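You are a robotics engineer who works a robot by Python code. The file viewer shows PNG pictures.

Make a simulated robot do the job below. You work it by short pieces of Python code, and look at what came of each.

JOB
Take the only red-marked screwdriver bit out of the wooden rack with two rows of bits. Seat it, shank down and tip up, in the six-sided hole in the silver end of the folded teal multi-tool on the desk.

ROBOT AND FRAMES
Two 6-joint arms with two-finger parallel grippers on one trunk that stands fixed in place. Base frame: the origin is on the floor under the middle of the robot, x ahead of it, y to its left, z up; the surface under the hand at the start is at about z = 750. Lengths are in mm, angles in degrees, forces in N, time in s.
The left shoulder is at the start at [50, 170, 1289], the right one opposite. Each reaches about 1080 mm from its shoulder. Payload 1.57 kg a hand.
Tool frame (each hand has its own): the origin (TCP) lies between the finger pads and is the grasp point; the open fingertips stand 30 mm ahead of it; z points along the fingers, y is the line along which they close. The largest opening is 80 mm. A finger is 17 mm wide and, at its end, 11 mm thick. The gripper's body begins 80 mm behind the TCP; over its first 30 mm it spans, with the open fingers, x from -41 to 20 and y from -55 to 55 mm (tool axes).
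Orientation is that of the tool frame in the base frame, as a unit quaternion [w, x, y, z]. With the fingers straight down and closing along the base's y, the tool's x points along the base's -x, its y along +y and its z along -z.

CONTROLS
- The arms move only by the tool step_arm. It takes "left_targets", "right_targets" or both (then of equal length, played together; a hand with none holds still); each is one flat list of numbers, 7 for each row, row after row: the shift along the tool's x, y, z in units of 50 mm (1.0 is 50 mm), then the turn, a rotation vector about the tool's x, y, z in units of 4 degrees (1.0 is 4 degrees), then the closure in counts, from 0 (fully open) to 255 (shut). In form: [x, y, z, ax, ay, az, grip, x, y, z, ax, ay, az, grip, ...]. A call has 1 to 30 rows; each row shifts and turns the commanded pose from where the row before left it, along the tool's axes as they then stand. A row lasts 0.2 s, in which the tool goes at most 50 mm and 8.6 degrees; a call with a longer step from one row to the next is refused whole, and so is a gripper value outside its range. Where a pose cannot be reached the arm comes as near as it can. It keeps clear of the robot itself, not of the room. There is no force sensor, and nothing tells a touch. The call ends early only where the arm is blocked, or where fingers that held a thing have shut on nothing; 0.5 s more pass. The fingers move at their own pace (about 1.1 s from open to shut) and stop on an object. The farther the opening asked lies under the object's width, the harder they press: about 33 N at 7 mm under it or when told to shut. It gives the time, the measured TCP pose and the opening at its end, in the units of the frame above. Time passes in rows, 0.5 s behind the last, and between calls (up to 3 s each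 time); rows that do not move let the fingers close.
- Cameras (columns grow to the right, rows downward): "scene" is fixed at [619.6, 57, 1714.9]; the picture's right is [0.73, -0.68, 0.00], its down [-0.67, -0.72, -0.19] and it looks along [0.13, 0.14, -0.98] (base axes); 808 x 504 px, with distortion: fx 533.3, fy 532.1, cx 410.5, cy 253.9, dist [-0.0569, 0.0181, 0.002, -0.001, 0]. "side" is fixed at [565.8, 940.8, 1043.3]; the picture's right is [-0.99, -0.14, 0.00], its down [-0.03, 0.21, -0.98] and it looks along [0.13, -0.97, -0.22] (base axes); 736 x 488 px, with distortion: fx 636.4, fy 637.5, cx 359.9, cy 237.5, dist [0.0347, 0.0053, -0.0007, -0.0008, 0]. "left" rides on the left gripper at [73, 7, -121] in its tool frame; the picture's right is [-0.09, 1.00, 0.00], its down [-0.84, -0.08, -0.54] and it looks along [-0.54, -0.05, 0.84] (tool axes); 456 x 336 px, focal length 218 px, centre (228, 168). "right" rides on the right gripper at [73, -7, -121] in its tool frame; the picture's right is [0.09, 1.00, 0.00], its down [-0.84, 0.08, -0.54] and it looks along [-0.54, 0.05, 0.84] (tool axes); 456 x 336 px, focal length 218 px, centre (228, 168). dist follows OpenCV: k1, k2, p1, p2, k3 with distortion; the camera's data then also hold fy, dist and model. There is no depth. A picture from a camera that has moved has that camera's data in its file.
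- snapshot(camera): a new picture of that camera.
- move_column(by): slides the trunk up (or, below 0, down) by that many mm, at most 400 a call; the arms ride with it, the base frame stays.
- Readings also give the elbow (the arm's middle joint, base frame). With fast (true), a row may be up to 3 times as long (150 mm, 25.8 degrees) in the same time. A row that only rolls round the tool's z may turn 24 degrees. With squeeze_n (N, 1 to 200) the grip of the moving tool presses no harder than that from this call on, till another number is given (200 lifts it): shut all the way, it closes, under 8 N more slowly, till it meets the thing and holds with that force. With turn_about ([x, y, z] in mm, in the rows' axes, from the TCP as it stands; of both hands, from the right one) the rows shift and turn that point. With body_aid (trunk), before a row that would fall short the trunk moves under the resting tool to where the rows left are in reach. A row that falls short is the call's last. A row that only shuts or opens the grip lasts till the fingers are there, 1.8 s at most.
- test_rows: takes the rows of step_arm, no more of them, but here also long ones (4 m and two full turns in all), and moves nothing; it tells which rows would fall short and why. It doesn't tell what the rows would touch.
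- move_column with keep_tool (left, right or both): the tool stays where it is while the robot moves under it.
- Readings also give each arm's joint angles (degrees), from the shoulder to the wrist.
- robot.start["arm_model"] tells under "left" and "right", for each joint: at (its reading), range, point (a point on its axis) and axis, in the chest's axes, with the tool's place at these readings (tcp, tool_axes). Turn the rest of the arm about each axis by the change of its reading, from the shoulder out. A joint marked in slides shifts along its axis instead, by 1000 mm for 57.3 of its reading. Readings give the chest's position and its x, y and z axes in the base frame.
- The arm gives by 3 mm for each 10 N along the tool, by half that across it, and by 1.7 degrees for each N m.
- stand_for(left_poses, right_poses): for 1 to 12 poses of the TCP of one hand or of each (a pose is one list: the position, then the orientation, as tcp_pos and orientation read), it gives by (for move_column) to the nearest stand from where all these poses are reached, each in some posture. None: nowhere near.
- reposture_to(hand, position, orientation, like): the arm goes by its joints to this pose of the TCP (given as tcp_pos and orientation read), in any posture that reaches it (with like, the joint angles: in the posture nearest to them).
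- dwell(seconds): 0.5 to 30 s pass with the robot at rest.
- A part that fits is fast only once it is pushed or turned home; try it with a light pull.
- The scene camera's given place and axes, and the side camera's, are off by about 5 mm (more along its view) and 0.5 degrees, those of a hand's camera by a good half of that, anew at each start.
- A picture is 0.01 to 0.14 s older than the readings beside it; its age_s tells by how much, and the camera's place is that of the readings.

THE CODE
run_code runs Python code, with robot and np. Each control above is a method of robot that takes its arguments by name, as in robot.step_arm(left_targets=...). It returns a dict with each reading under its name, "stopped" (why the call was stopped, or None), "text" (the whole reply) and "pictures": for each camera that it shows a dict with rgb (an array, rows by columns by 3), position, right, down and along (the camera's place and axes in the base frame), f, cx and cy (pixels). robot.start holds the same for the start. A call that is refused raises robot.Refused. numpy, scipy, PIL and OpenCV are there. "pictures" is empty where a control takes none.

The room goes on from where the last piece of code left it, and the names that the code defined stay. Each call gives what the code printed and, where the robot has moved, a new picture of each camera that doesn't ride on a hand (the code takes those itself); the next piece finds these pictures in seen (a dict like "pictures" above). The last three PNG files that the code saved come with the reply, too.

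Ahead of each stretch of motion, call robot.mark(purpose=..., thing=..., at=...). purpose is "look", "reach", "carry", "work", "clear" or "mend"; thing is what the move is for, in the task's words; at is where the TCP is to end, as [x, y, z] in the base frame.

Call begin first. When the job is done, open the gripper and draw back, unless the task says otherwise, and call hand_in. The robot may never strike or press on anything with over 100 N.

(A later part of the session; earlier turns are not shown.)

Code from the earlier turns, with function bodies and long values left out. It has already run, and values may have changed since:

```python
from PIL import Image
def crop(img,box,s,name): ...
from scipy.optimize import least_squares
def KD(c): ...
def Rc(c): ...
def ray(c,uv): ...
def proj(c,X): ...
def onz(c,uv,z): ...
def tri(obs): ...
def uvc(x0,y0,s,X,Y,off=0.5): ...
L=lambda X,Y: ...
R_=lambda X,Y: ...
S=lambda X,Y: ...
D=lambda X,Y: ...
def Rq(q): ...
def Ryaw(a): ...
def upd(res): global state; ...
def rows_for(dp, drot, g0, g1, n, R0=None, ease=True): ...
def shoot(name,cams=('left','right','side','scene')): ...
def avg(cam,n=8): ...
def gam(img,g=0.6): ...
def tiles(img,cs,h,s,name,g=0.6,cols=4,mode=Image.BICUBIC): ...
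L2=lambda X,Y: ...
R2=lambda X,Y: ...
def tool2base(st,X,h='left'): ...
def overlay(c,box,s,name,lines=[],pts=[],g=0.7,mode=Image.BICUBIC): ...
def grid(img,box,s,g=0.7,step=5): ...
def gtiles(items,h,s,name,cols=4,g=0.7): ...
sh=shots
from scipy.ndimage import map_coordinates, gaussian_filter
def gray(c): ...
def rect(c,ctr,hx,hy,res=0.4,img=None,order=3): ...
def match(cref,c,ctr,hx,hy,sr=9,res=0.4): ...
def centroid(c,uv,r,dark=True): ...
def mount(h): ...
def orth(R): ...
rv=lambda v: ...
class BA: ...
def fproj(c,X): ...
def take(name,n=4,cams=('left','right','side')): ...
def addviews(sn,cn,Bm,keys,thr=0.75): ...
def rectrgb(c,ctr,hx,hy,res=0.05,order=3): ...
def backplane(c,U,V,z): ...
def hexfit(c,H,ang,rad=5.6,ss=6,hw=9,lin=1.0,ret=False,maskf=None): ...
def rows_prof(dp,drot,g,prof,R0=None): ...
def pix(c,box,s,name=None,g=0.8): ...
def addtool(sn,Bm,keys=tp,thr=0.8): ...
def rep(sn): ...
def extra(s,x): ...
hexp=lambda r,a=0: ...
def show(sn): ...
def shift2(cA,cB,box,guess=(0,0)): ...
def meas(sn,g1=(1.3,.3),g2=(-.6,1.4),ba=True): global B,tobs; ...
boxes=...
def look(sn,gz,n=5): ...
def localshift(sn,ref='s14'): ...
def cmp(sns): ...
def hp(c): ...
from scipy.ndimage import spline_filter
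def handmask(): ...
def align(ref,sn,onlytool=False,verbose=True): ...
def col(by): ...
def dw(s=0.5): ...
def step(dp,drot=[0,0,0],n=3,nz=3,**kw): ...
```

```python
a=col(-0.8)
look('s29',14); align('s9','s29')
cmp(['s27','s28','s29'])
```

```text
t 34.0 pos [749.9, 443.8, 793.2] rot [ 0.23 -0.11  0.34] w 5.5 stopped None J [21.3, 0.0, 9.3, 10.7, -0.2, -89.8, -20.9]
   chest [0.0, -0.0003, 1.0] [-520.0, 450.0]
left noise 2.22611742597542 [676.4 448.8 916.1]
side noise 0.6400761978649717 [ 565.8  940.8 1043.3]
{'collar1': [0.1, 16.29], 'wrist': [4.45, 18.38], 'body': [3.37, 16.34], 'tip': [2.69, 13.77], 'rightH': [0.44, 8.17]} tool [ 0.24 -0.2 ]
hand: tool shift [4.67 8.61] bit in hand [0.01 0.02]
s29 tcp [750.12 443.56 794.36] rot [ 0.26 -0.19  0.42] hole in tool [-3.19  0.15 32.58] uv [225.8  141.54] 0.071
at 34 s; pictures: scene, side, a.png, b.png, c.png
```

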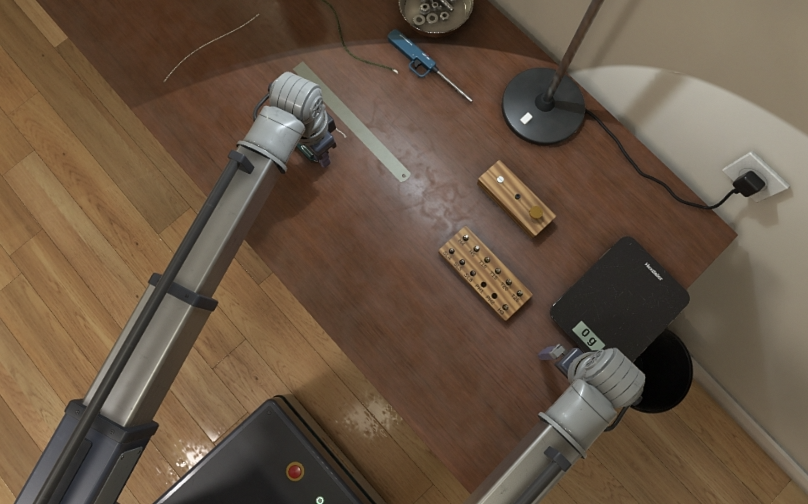

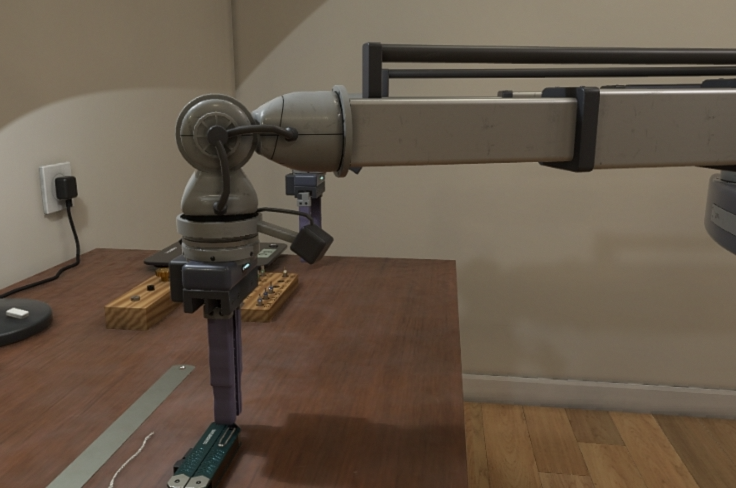

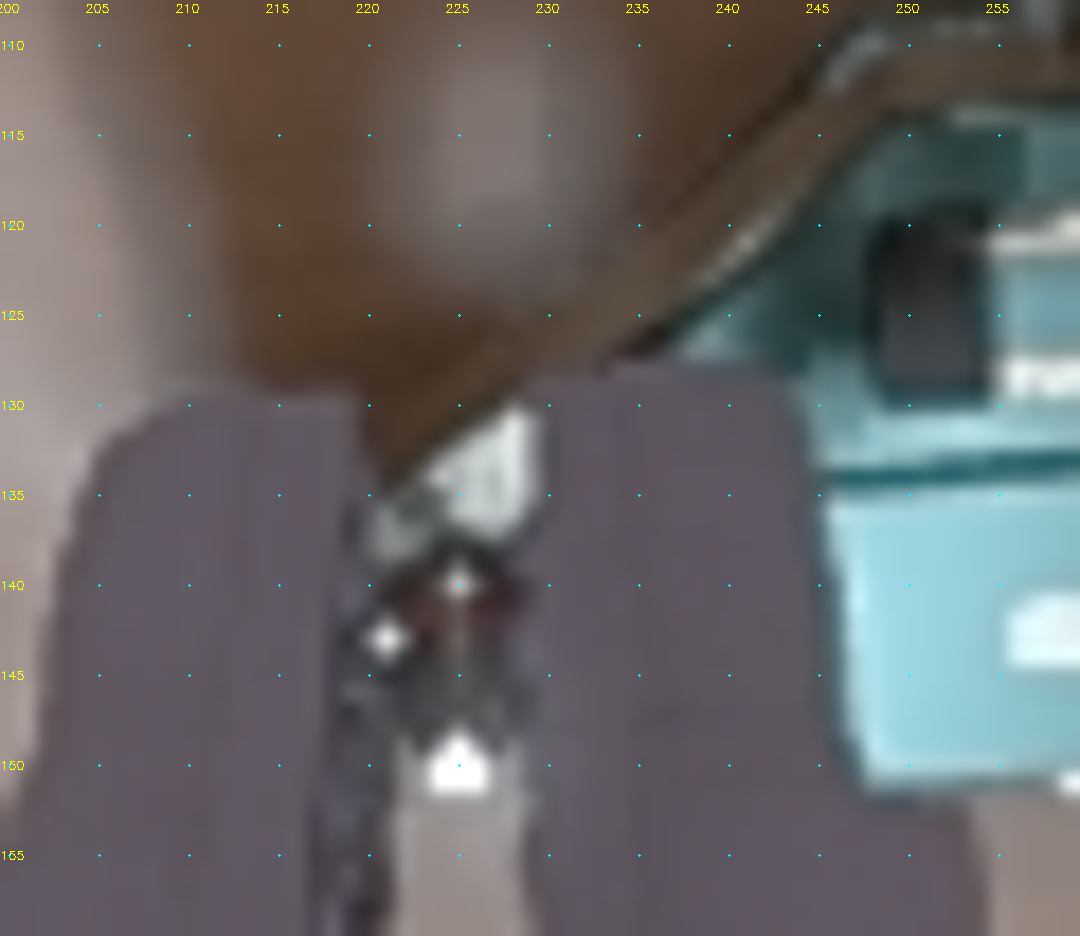

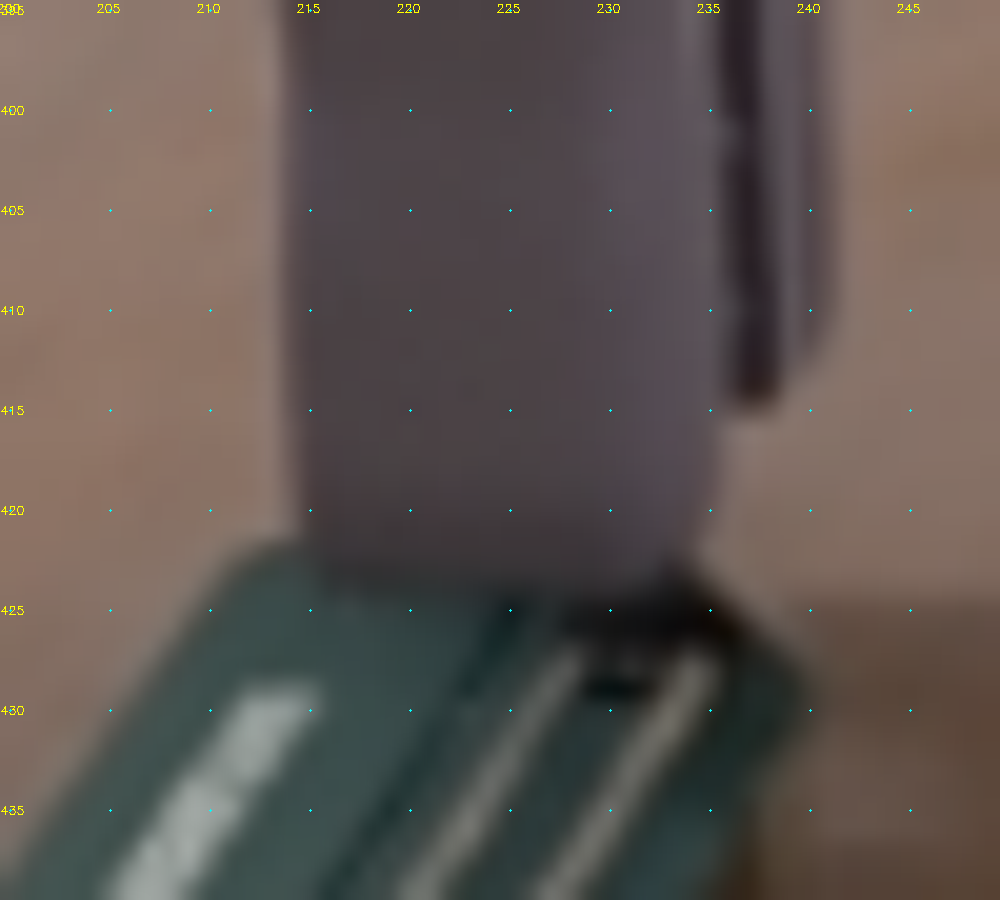

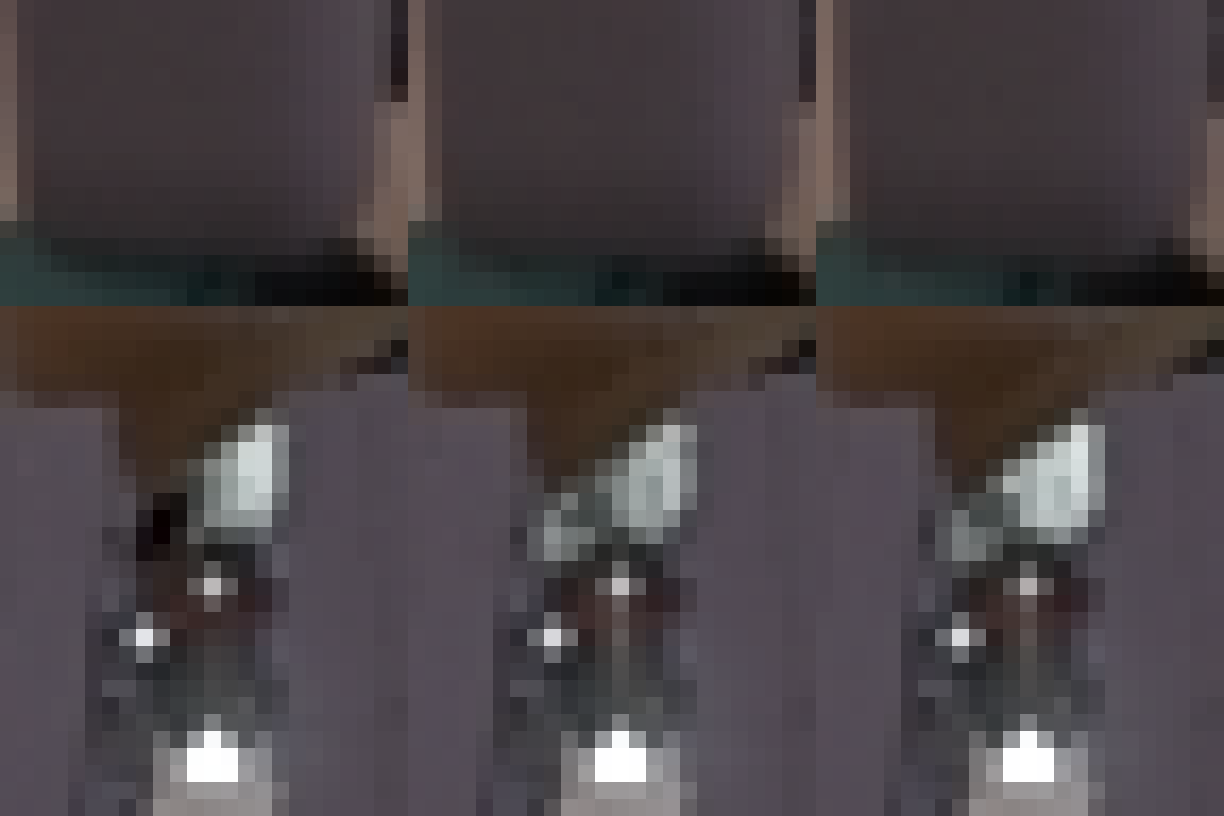

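```python
robot.mark(purpose='work',thing='light pull on the red-marked screwdriver bit in the multi-tool',at=[750.2,443.6,796.5])
a=col(3.0)
look('s30',11.5); align('s9','s30')
cmp(['s28','s29','s30'])
def toolpose(sn,ref='s14'):
    print(sn,'tool near/far shift',[shift2(sh[ref]['side'],sh[sn]['side'],b,g).round(2).tolist() for b,g in [((200,431,217,447),(0,-.5)),((217,433,232,450),(0,-.5))]])
for sn in ['s28','s29','s30']: toolpose(sn)
```

```text
t 34.8 pos [749.9, 444.0, 795.9] rot [0.11 0.   0.46] w 5.5 stopped None J [21.4, 0.0, 9.3, 10.7, -0.1, -89.9, -20.9]
   chest [0.0009, 0.0004, 1.0] [-523.0, 447.0]
left noise 2.5447145554347497 [676.3 448.7 917.5]
side noise 0.6398763936245437 [ 565.8  940.8 1043.3]
{'collar1': [-0.35, 14.49], 'wrist': [3.1, 16.88], 'body': [2.64, 15.27], 'tip': [2.52, 12.98], 'rightH': [0.15, 7.26]} tool [0.07 0.02]
hand: tool shift [4.44 8.1 ] bit in hand [-0.    0.04]
s30 tcp [750.25 443.64 795.32] rot [ 0.22 -0.03  0.53] hole in tool [-3.15  0.08 33.54] uv [225.73 140.95] 0.064
s28 tool near/far shift [[0.15, -0.33], [-0.04, -0.37]]
s29 tool near/far shift [[0.38, -0.3], [0.13, -0.12]]
s30 tool near/far shift [[0.19, -0.03], [0.0, 0.04]]
at 35 s; pictures: scene, side, a.png, b.png, c.png
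```

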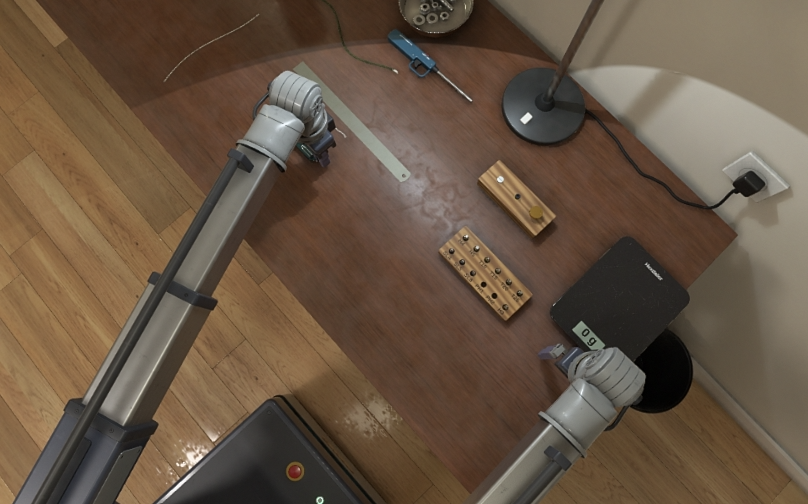

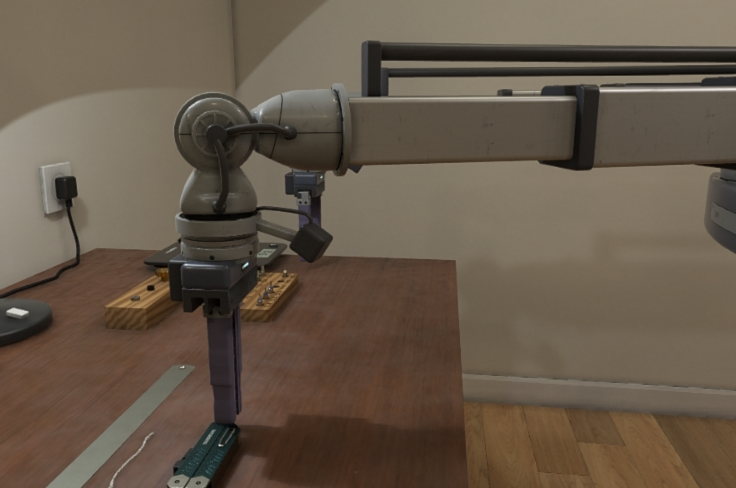

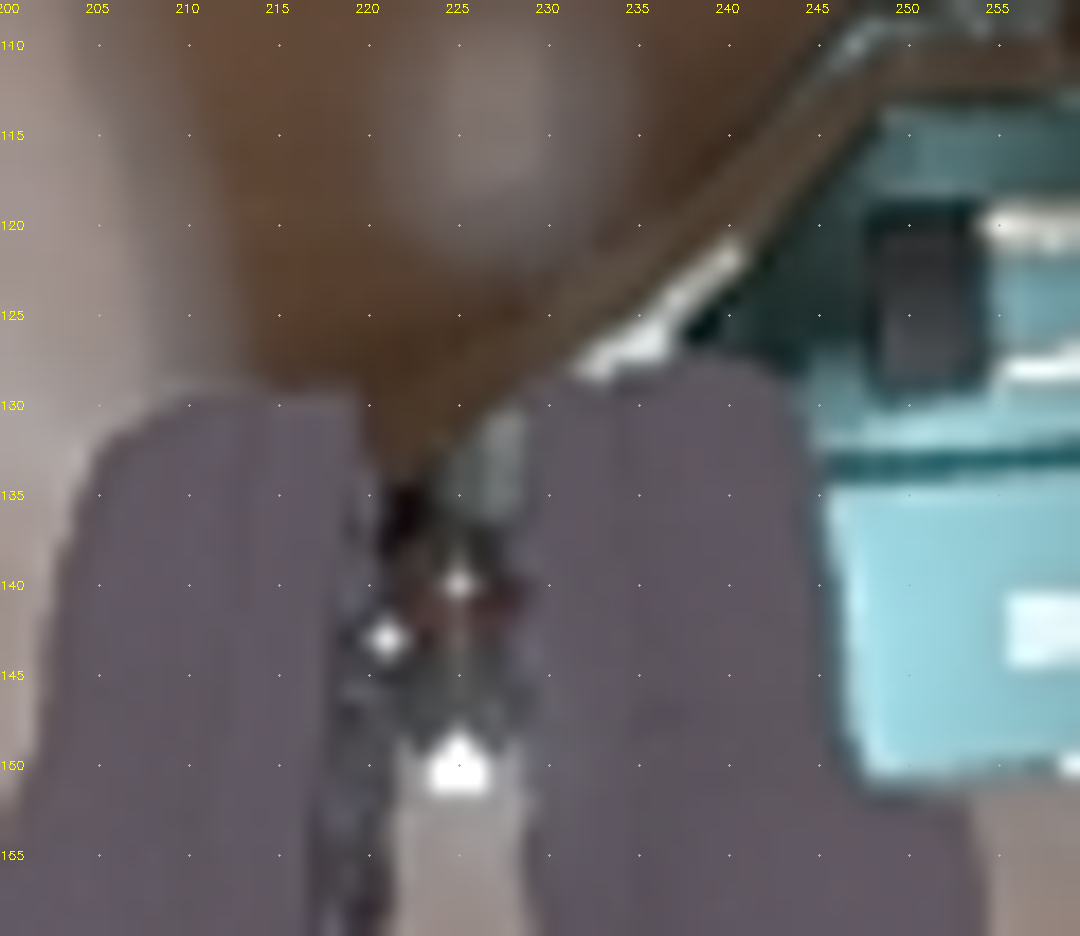

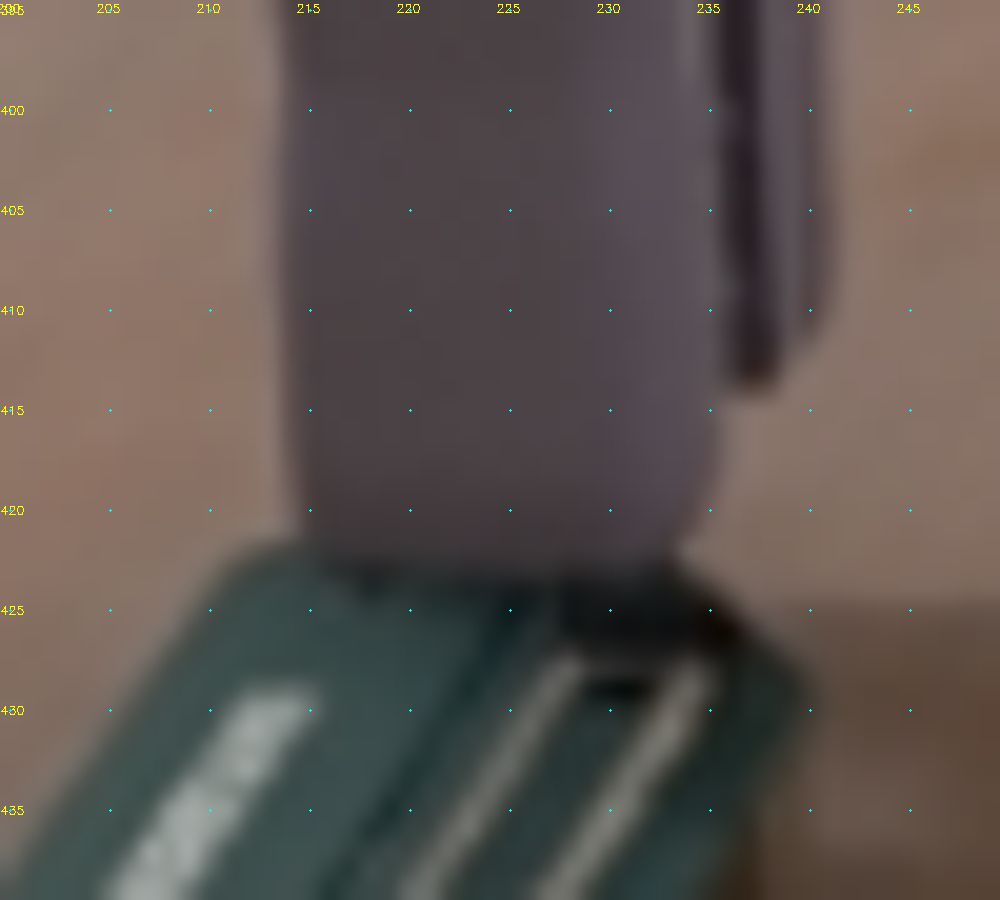

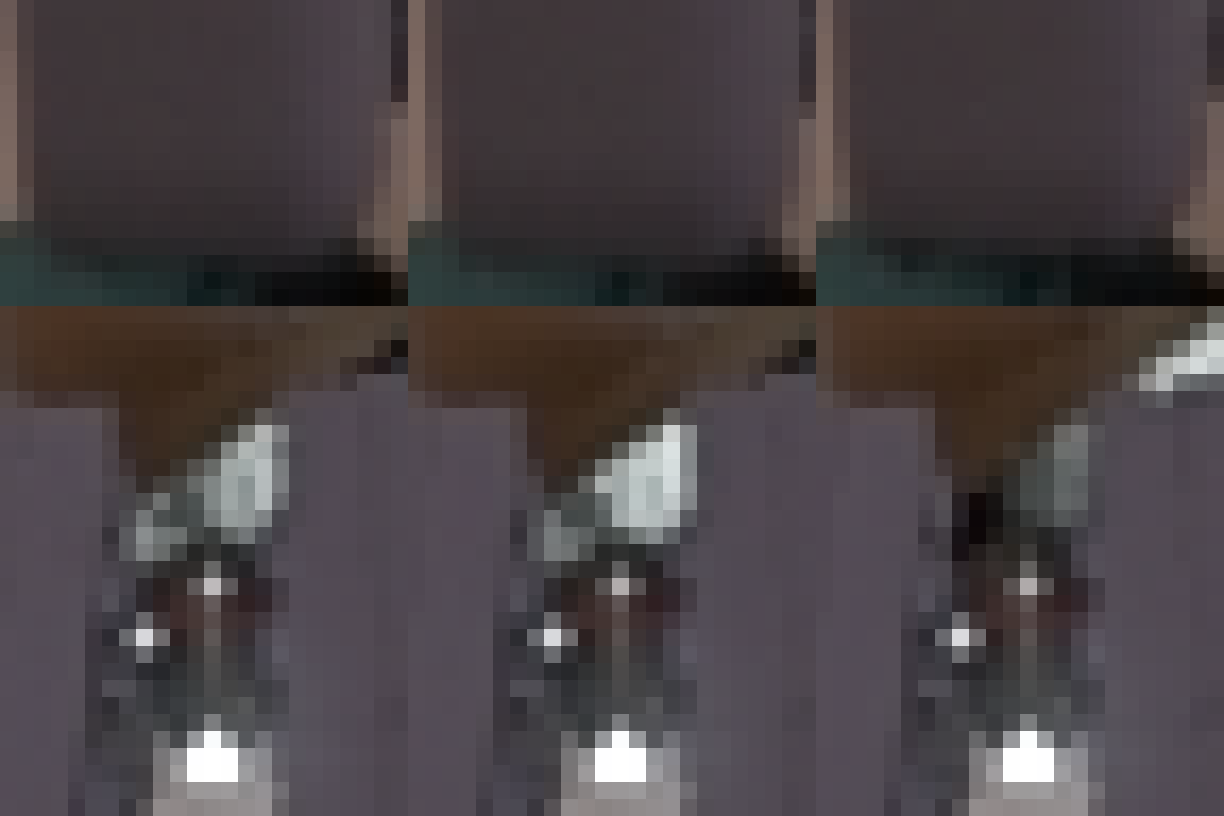

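```python
def shift3(cA,cB,box,guess=(0.01,0.01)):
    A=gaussian_filter(gray(cA),.7); Bq=gaussian_filter(gray(cB),.7)
    U,V=np.meshgrid(np.arange(box[0],box[2]),np.arange(box[1],box[3])); T=A[V,U].ravel(); S_=spline_filter(Bq)
    f=lambda q:q[2]*map_coordinates(S_,[V.ravel()+q[1],U.ravel()+q[0]],order=3,prefilter=False,mode='nearest')+q[3]-T
    return least_squares(f,[guess[0],guess[1],1,0],loss='soft_l1',f_scale=3).x[:2].round(2).tolist()
for sn in ['s15','s17','s22','s23','s24','s25','s26','s27','s28','s29','s30']:
    print(sn,'far end',shift3(sh['s14']['side'],sh[sn]['side'],(168,470,208,485)),'mid',shift3(sh['s14']['side'],sh[sn]['side'],(200,431,232,450)))
Image.fromarray(np.hstack([grid(sh[s]['side']['avg'],(160,405,250,488),7,step=10) for s in ['s28','s30']])).save('a.png')
crop(gam(sh['s8']['left']['avg'],0.55),(210,80,290,130),14,'b.png')
crop(gam(sh['s30']['left']['avg'],0.55),(205,100,285,155),14,'c.png')
```

```text
s15 far end [-0.01, -0.01] mid [-0.02, 0.02]
s17 far end [-0.02, -0.0] mid [-0.01, 0.01]
s22 far end [-0.01, 0.01] mid [-0.03, 0.04]
s23 far end [0.09, -0.17] mid [0.12, -0.13]
s24 far end [0.12, -0.5] mid [-0.15, -0.36]
s25 far end [0.02, -0.45] mid [-0.16, -0.36]
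s26 far end [-0.04, -0.46] mid [-0.17, -0.37]
s27 far end [-0.07, -0.45] mid [-0.17, -0.35]
s28 far end [-0.0, -0.41] mid [0.09, -0.31]
s29 far end [0.07, -0.37] mid [0.26, -0.17]
s30 far end [-0.06, 0.07] mid [0.08, 0.04]
at 35 s; pictures: a.png, b.png, c.png
```

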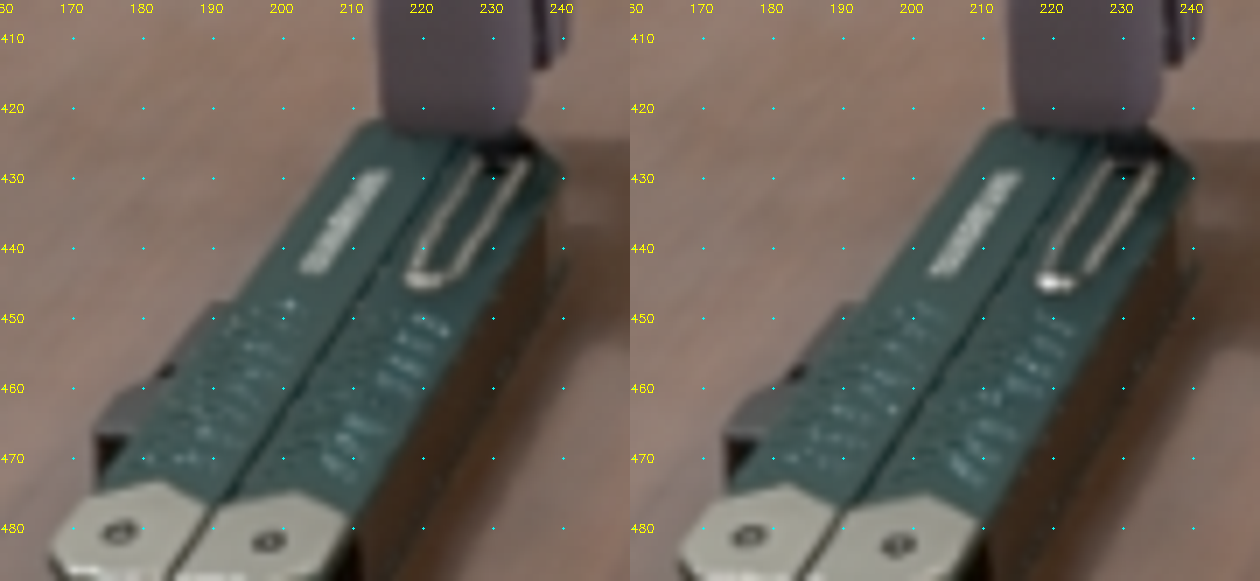

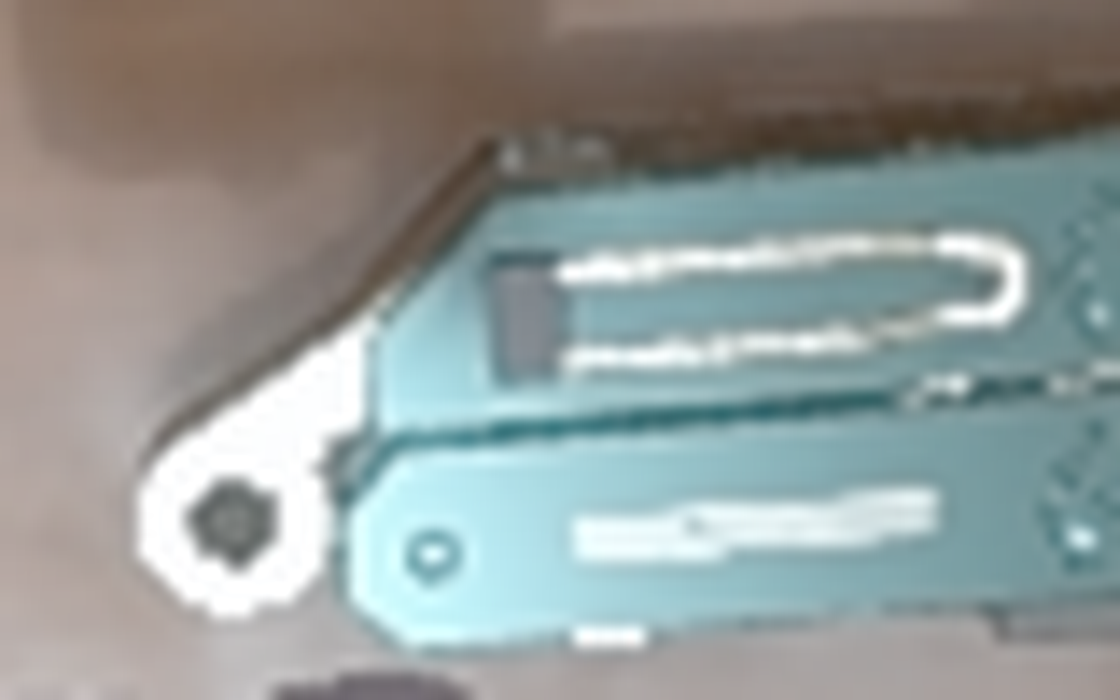

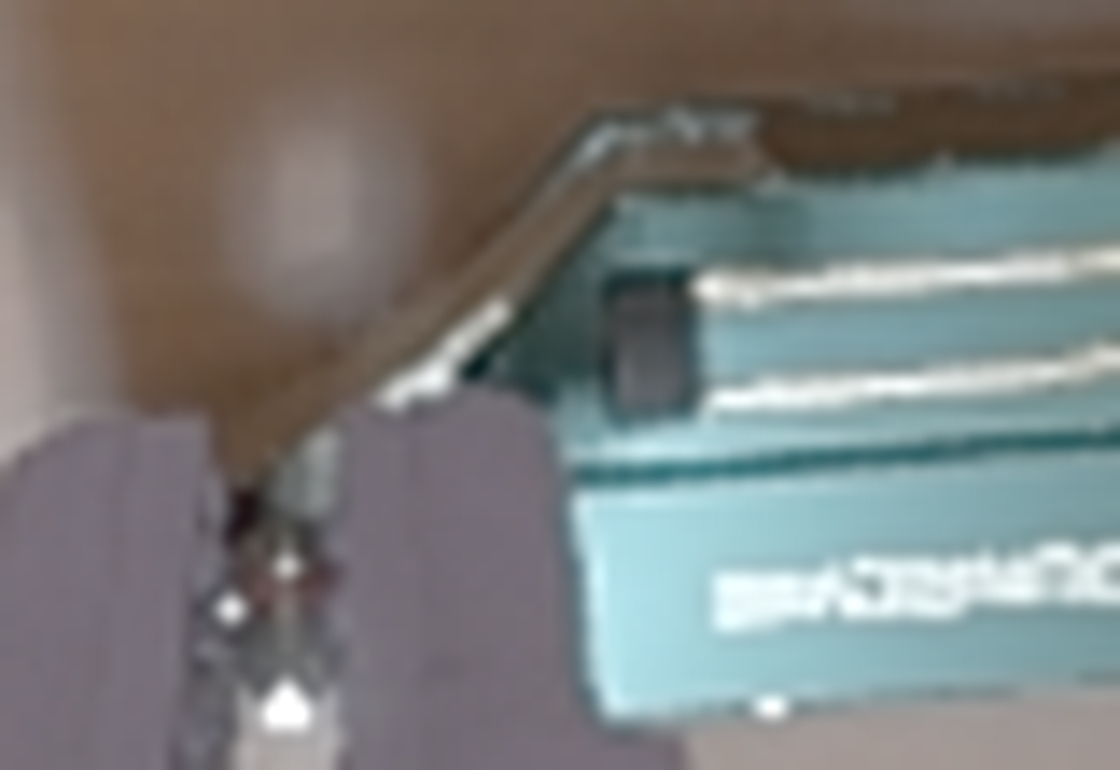

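```python
robot.mark(purpose='work',thing='red-marked screwdriver bit: grip higher and press it home',at=[750.3,443.6,795])
G=lambda g:[0,0,0,0,0,0,g]
res=upd(robot.step_arm(left_targets=G(224)+G(224))); print(res['chest axes'][2])
look('s31',12.3); p31,R31=align('s9','s31')
cmp(['s29','s30','s31'])
def tipuv(sn,uv=(225,149.5)):
    g=gray(sh[sn]['left']); U,V=np.meshgrid(np.arange(int(uv[0])-3,int(uv[0])+4),np.arange(int(uv[1])-4,int(uv[1])+5)); W=np.clip(g[V,U]-170,0,None); return np.array([(W*U).sum(),(W*V).sum()])/W.sum()
for sn in ['s14','s29','s30','s31']: print(sn,tipuv(sn))
```

```text
t 35.5 pos [749.8, 444.0, 796.2] rot [0.11 0.11 0.46] w 8.8 stopped None J [21.3, 0.0, 9.3, 10.7, -0.2, -89.9, -20.8]
[0.0008, 0.0004, 1.0]
left noise 2.454350064936864 [676.3 448.6 917.9]
side noise 0.6405914840941419 [ 565.8  940.8 1043.3]
{'collar1': [-0.22, 14.11], 'wrist': [3.07, 16.47], 'body': [2.65, 14.94], 'tip': [2.39, 13.17], 'rightH': [0.21, 7.14]} tool [-0.73  1.31]
hand: tool shift [6.98 7.99] bit in hand [ 4.09 -1.14]
s31 tcp [750.23 441.95 795.  ] rot [ 0.5  -0.13  0.75] hole in tool [-3.13  1.6  33.23] uv [227.71 140.95] 0.097
s14 [225.25 150.26]
s29 [225.   150.29]
s30 [225.   150.29]
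s31 [225.57 147.45]
at 36 s; pictures: scene, side, a.png, b.png, c.png
```

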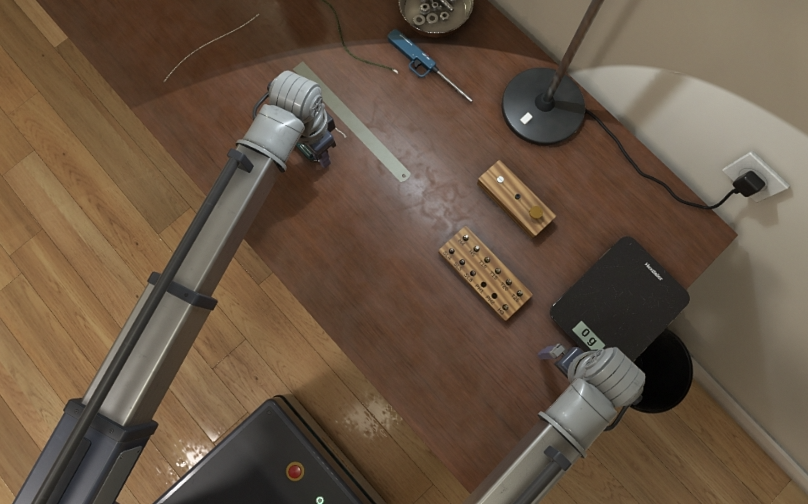

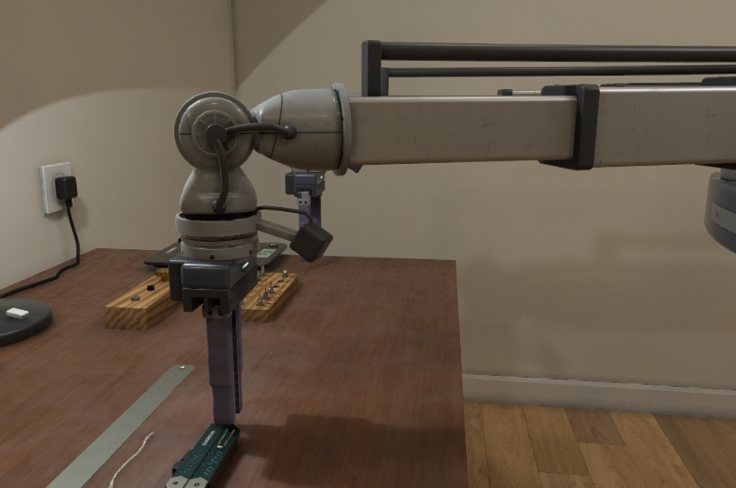

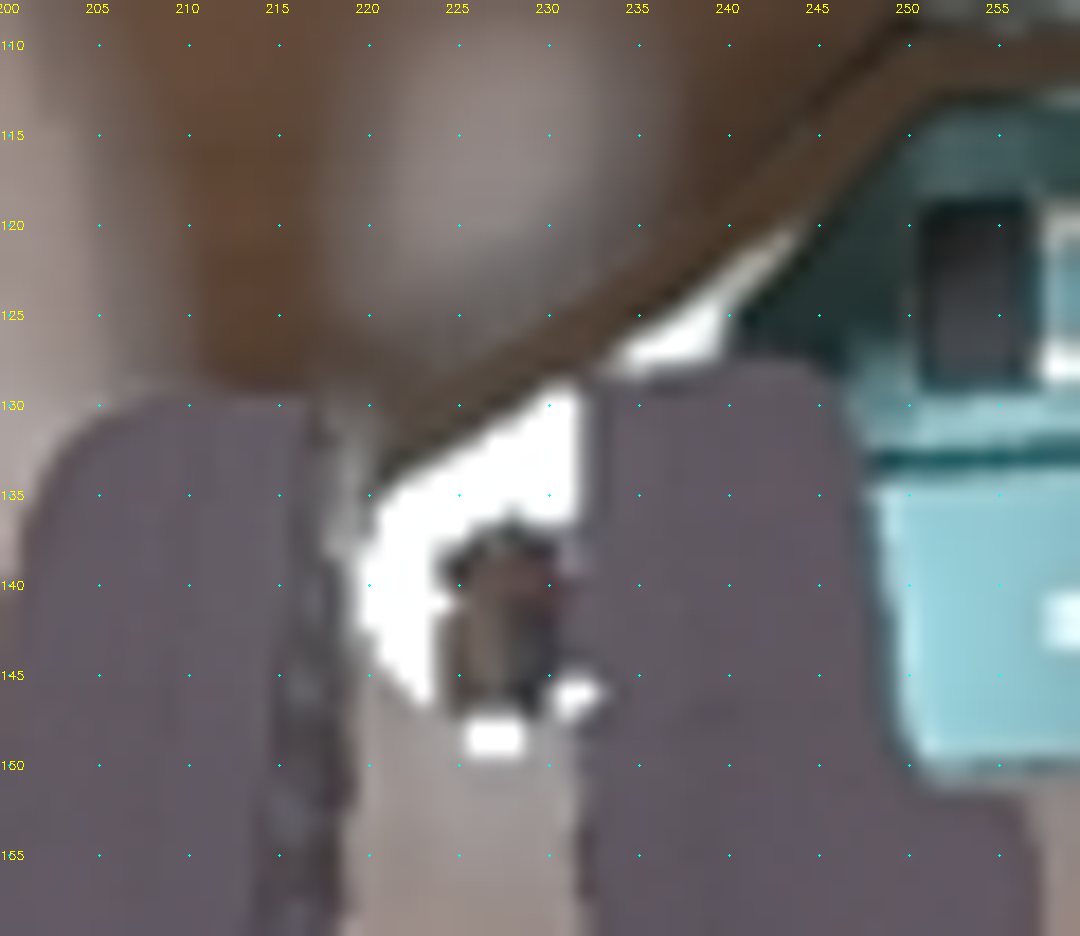

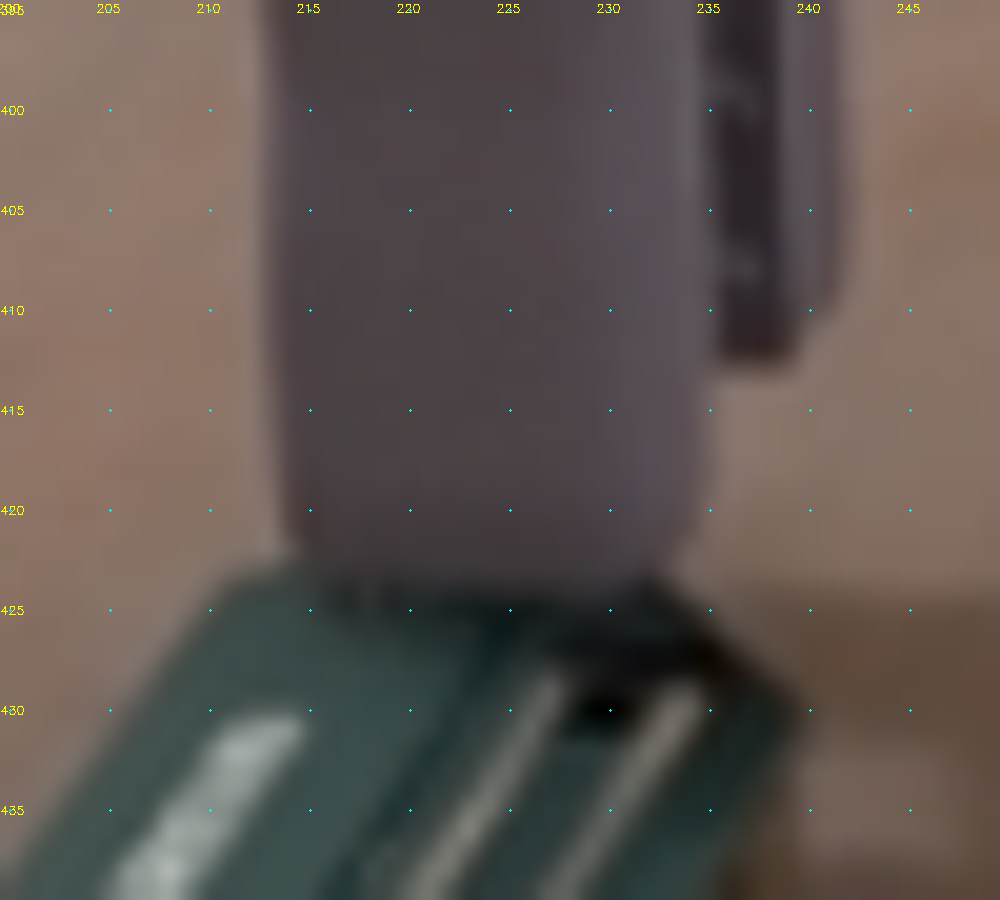

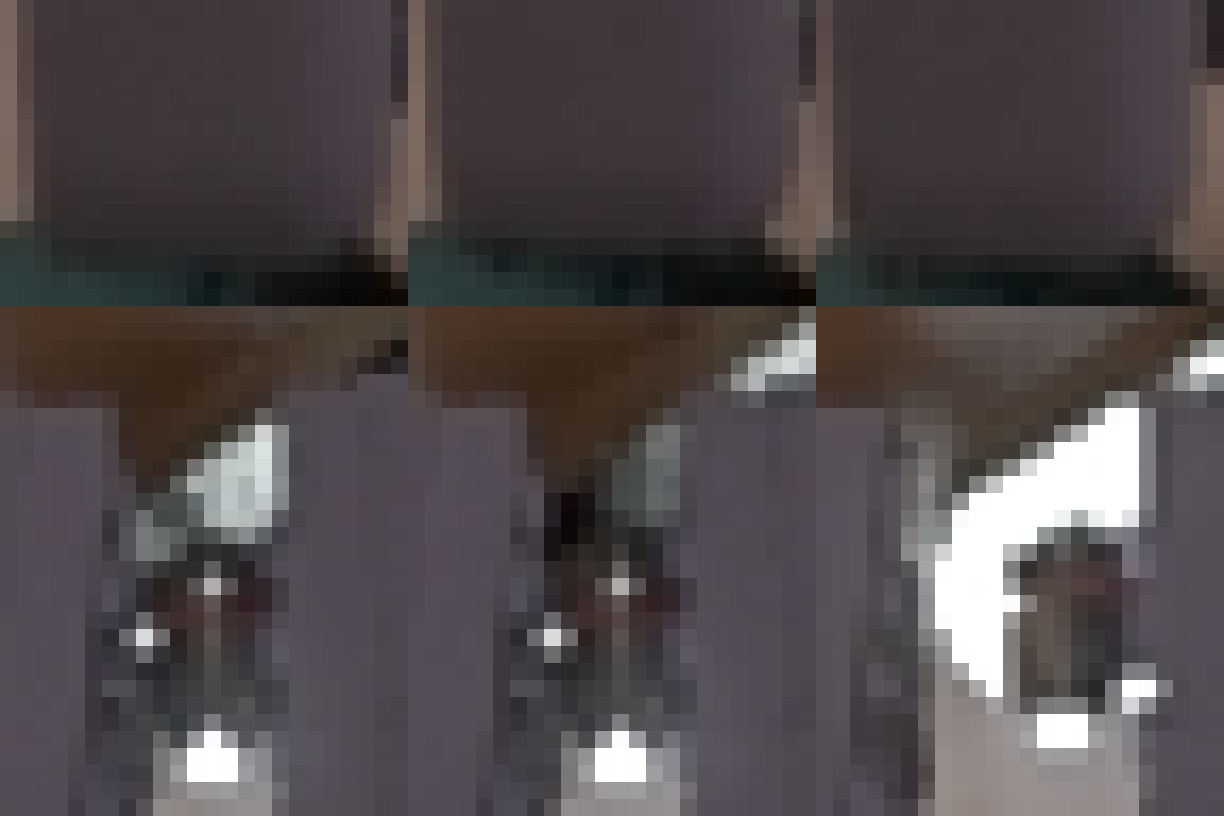

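```python
a=col(1.2)
rows=rows_prof([0,1.6,0],[0,0,0],224,[1,1])+G(255)+G(255)
res=upd(robot.step_arm(left_targets=rows)); print(res['chest axes'][2])
look('s32',11)
cmp(['s30','s31','s32'])
print('far end',shift3(sh['s14']['side'],sh['s32']['side'],(168,470,208,484),(-1,1.5)),'mid',shift3(sh['s14']['side'],sh['s32']['side'],(200,431,232,450),(-.7,1.3)))
```

```text
t 36.2 pos [749.5, 443.9, 796.9] rot [0.11 0.   0.46] w 8.8 stopped None J [21.3, 0.0, 9.3, 10.7, -0.1, -89.9, -20.8]
   chest [0.0008, 0.0004, 1.0] [-524.0, 446.0]
t 37.8 pos [750.4, 447.1, 798.2] rot [0.   0.23 0.57] w 4.5 stopped None J [21.5, 0.0, 9.4, 10.8, -0.1, -90.2, -21.0]
[0.0009, 0.0004, 1.0]
left noise 4.275530840185421 [678.5 451.8 918.6]
side noise 0.640191186923711 [ 565.8  940.8 1043.3]
{'collar1': [-0.34, 12.15], 'wrist': [0.27, 14.37], 'body': [0.61, 13.59], 'tip': [1.36, 11.87], 'rightH': [-0.17, 6.27]} tool [-0.5   1.21]
hand: tool shift [3.78 6.67] bit in hand [ 0.09 -3.08]
far end [-1.5, 1.38] mid [-0.47, 1.29]
at 38 s; pictures: scene, side, a.png, b.png, c.png
```

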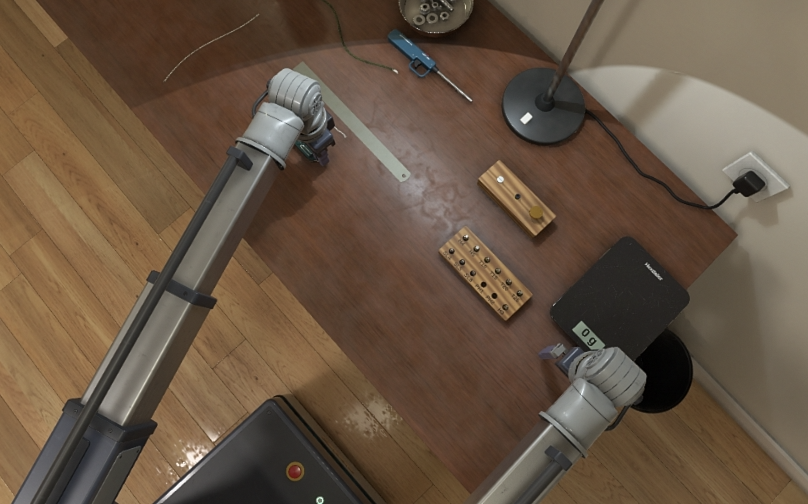

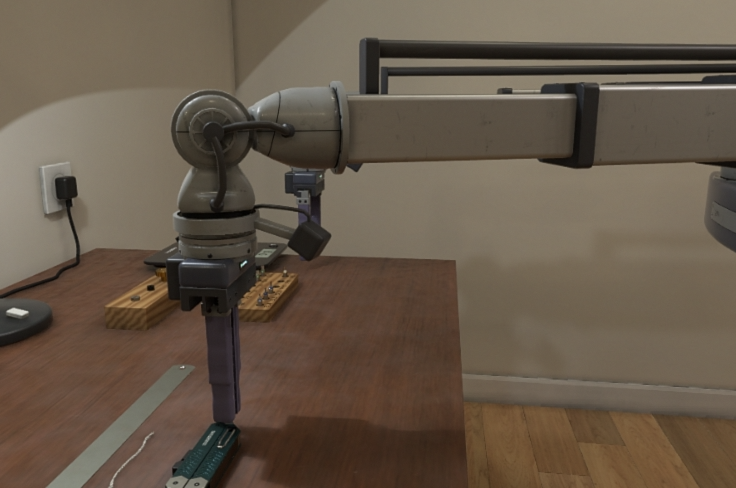

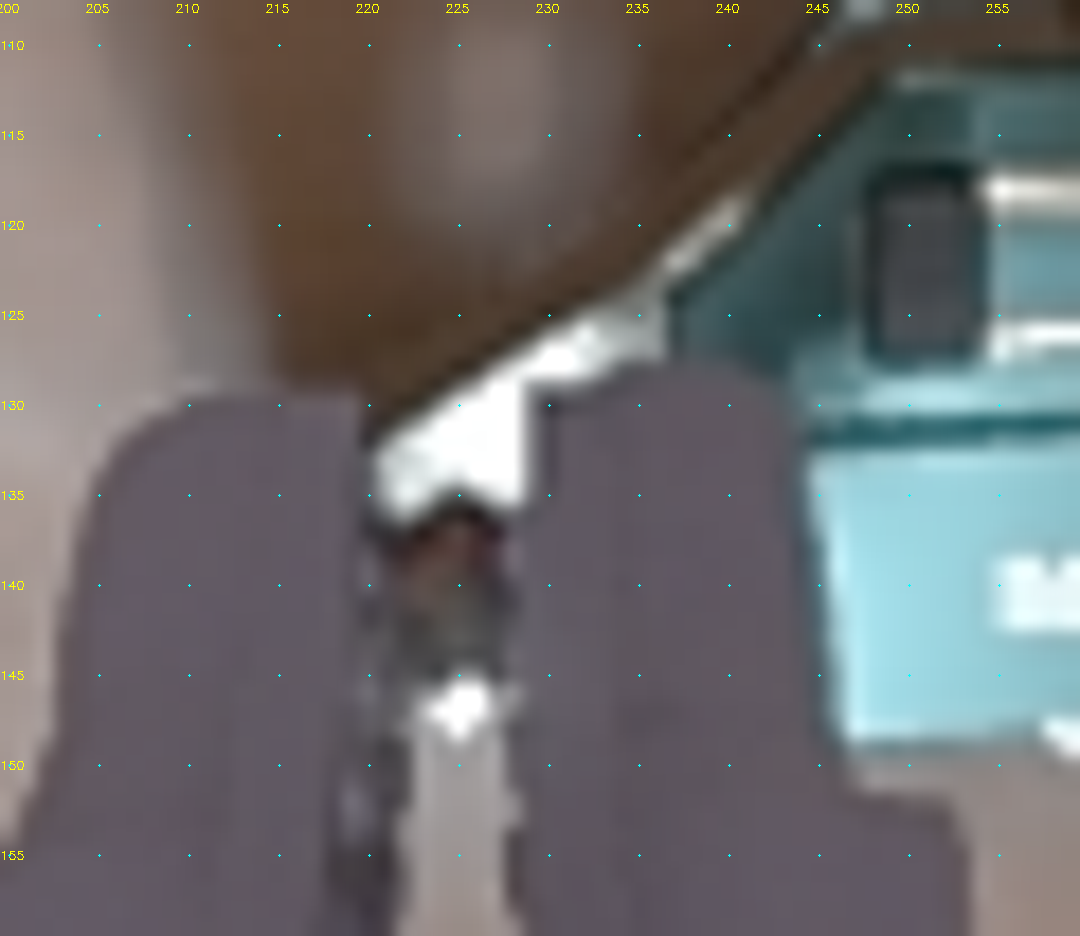

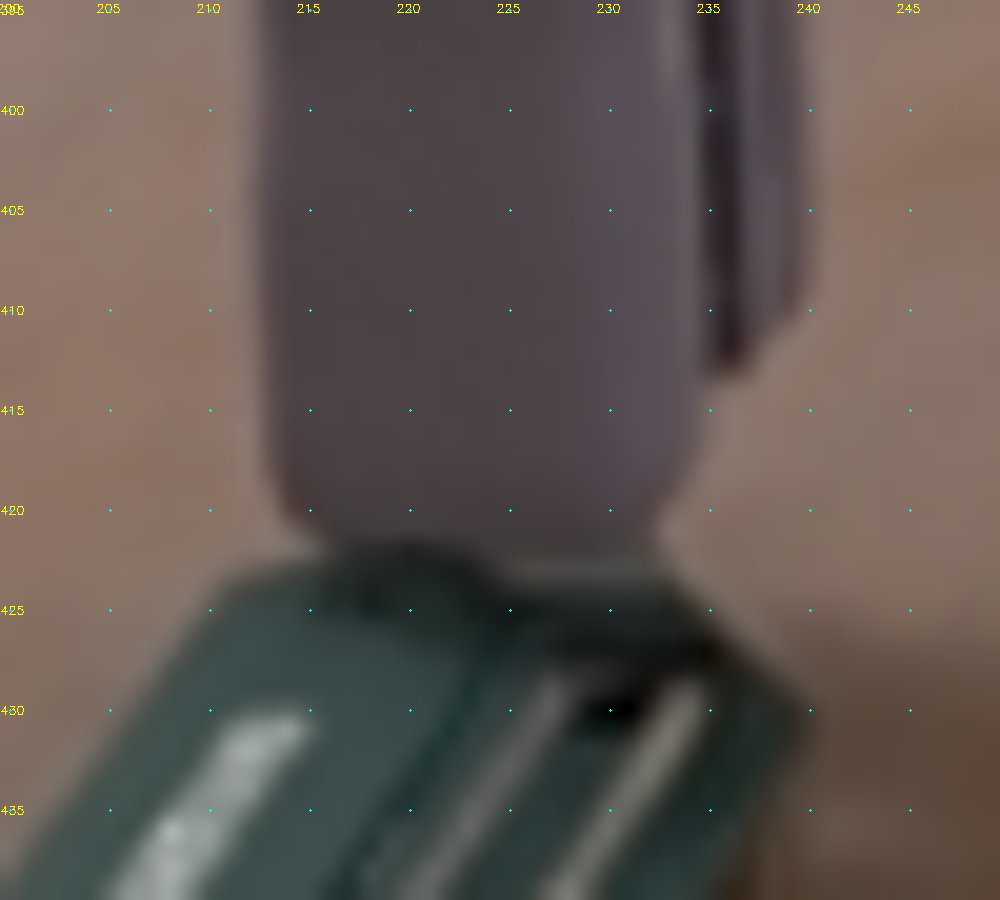

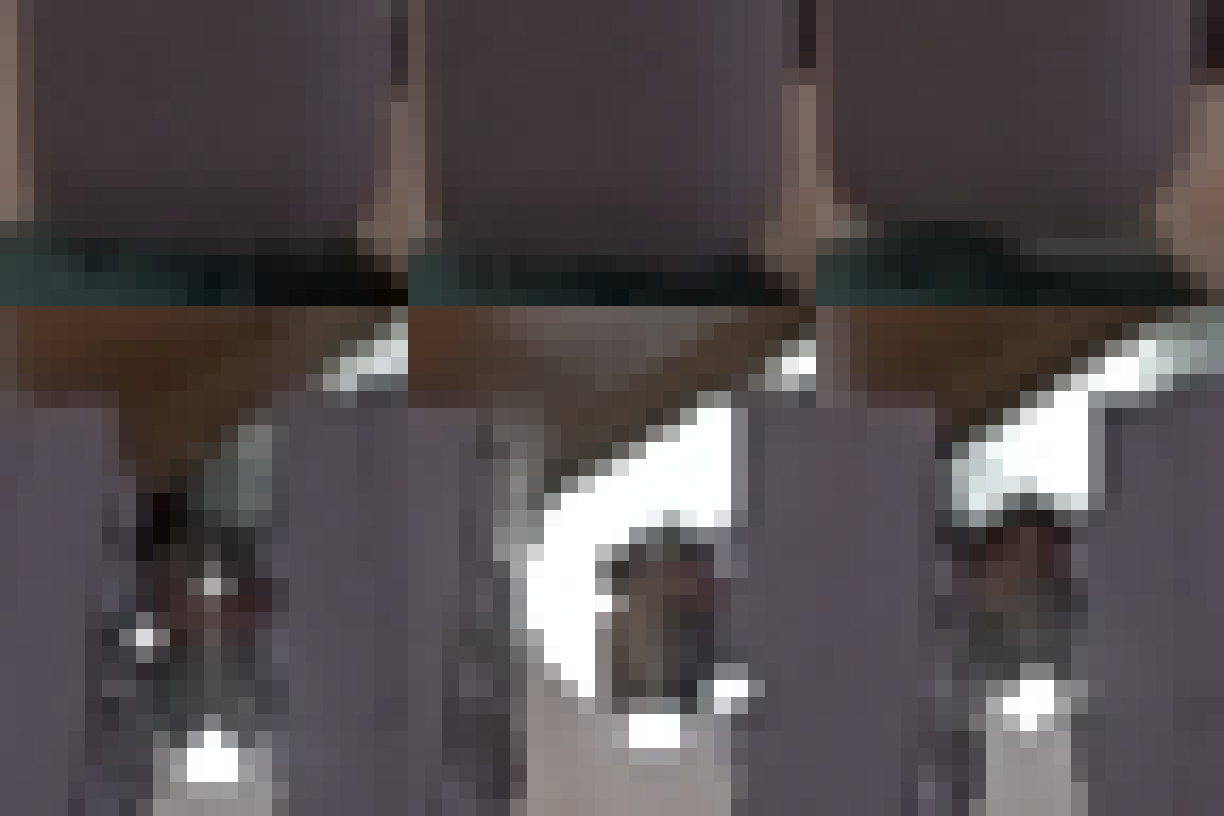

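```python
def zrel(sn,ref='s32'):
    return {k:shift2(sh[ref]['side'],sh[sn]['side'],b,(0.01,.5)).round(2).tolist() for k,b in [('wrist',boxes['wrist']),('tip',(204,375,244,412))]}
for i in range(3):
    a=col(-1.0); sn=f's33_{i}'; take(sn,3,cams=('left','side')); print(zrel(sn),'bit in hand',shift2(sh['s32']['left'],sh[sn]['left'],(221,138,229,153)))
    if a<=0.0003: break
sh['s33']=sh[sn]
print('far end',shift3(sh['s32']['side'],sh['s33']['side'],(168,470,208,484)),'mid',shift3(sh['s32']['side'],sh['s33']['side'],(200,432,232,450)))
cmp(['s31','s32','s33'])
```

```text
t 38.4 pos [750.2, 446.7, 798.1] rot [0.11 0.   0.46] w 4.5 stopped None J [21.5, 0.0, 9.4, 10.8, -0.1, -90.0, -21.0]
   chest [0.0002, 0.0, 1.0] [-523.0, 447.0]
left noise 2.251116496324715 [676.7 450.5 918.4]
side noise 0.5368694868985427 [ 565.8  940.8 1043.3]
{'wrist': [1.4, 0.13], 'tip': [0.3, -0.06]} bit in hand [ 0.01 -0.05]
far end [0.0, 0.01] mid [-0.01, 0.0]
at 38 s; pictures: scene, side, c.png
```

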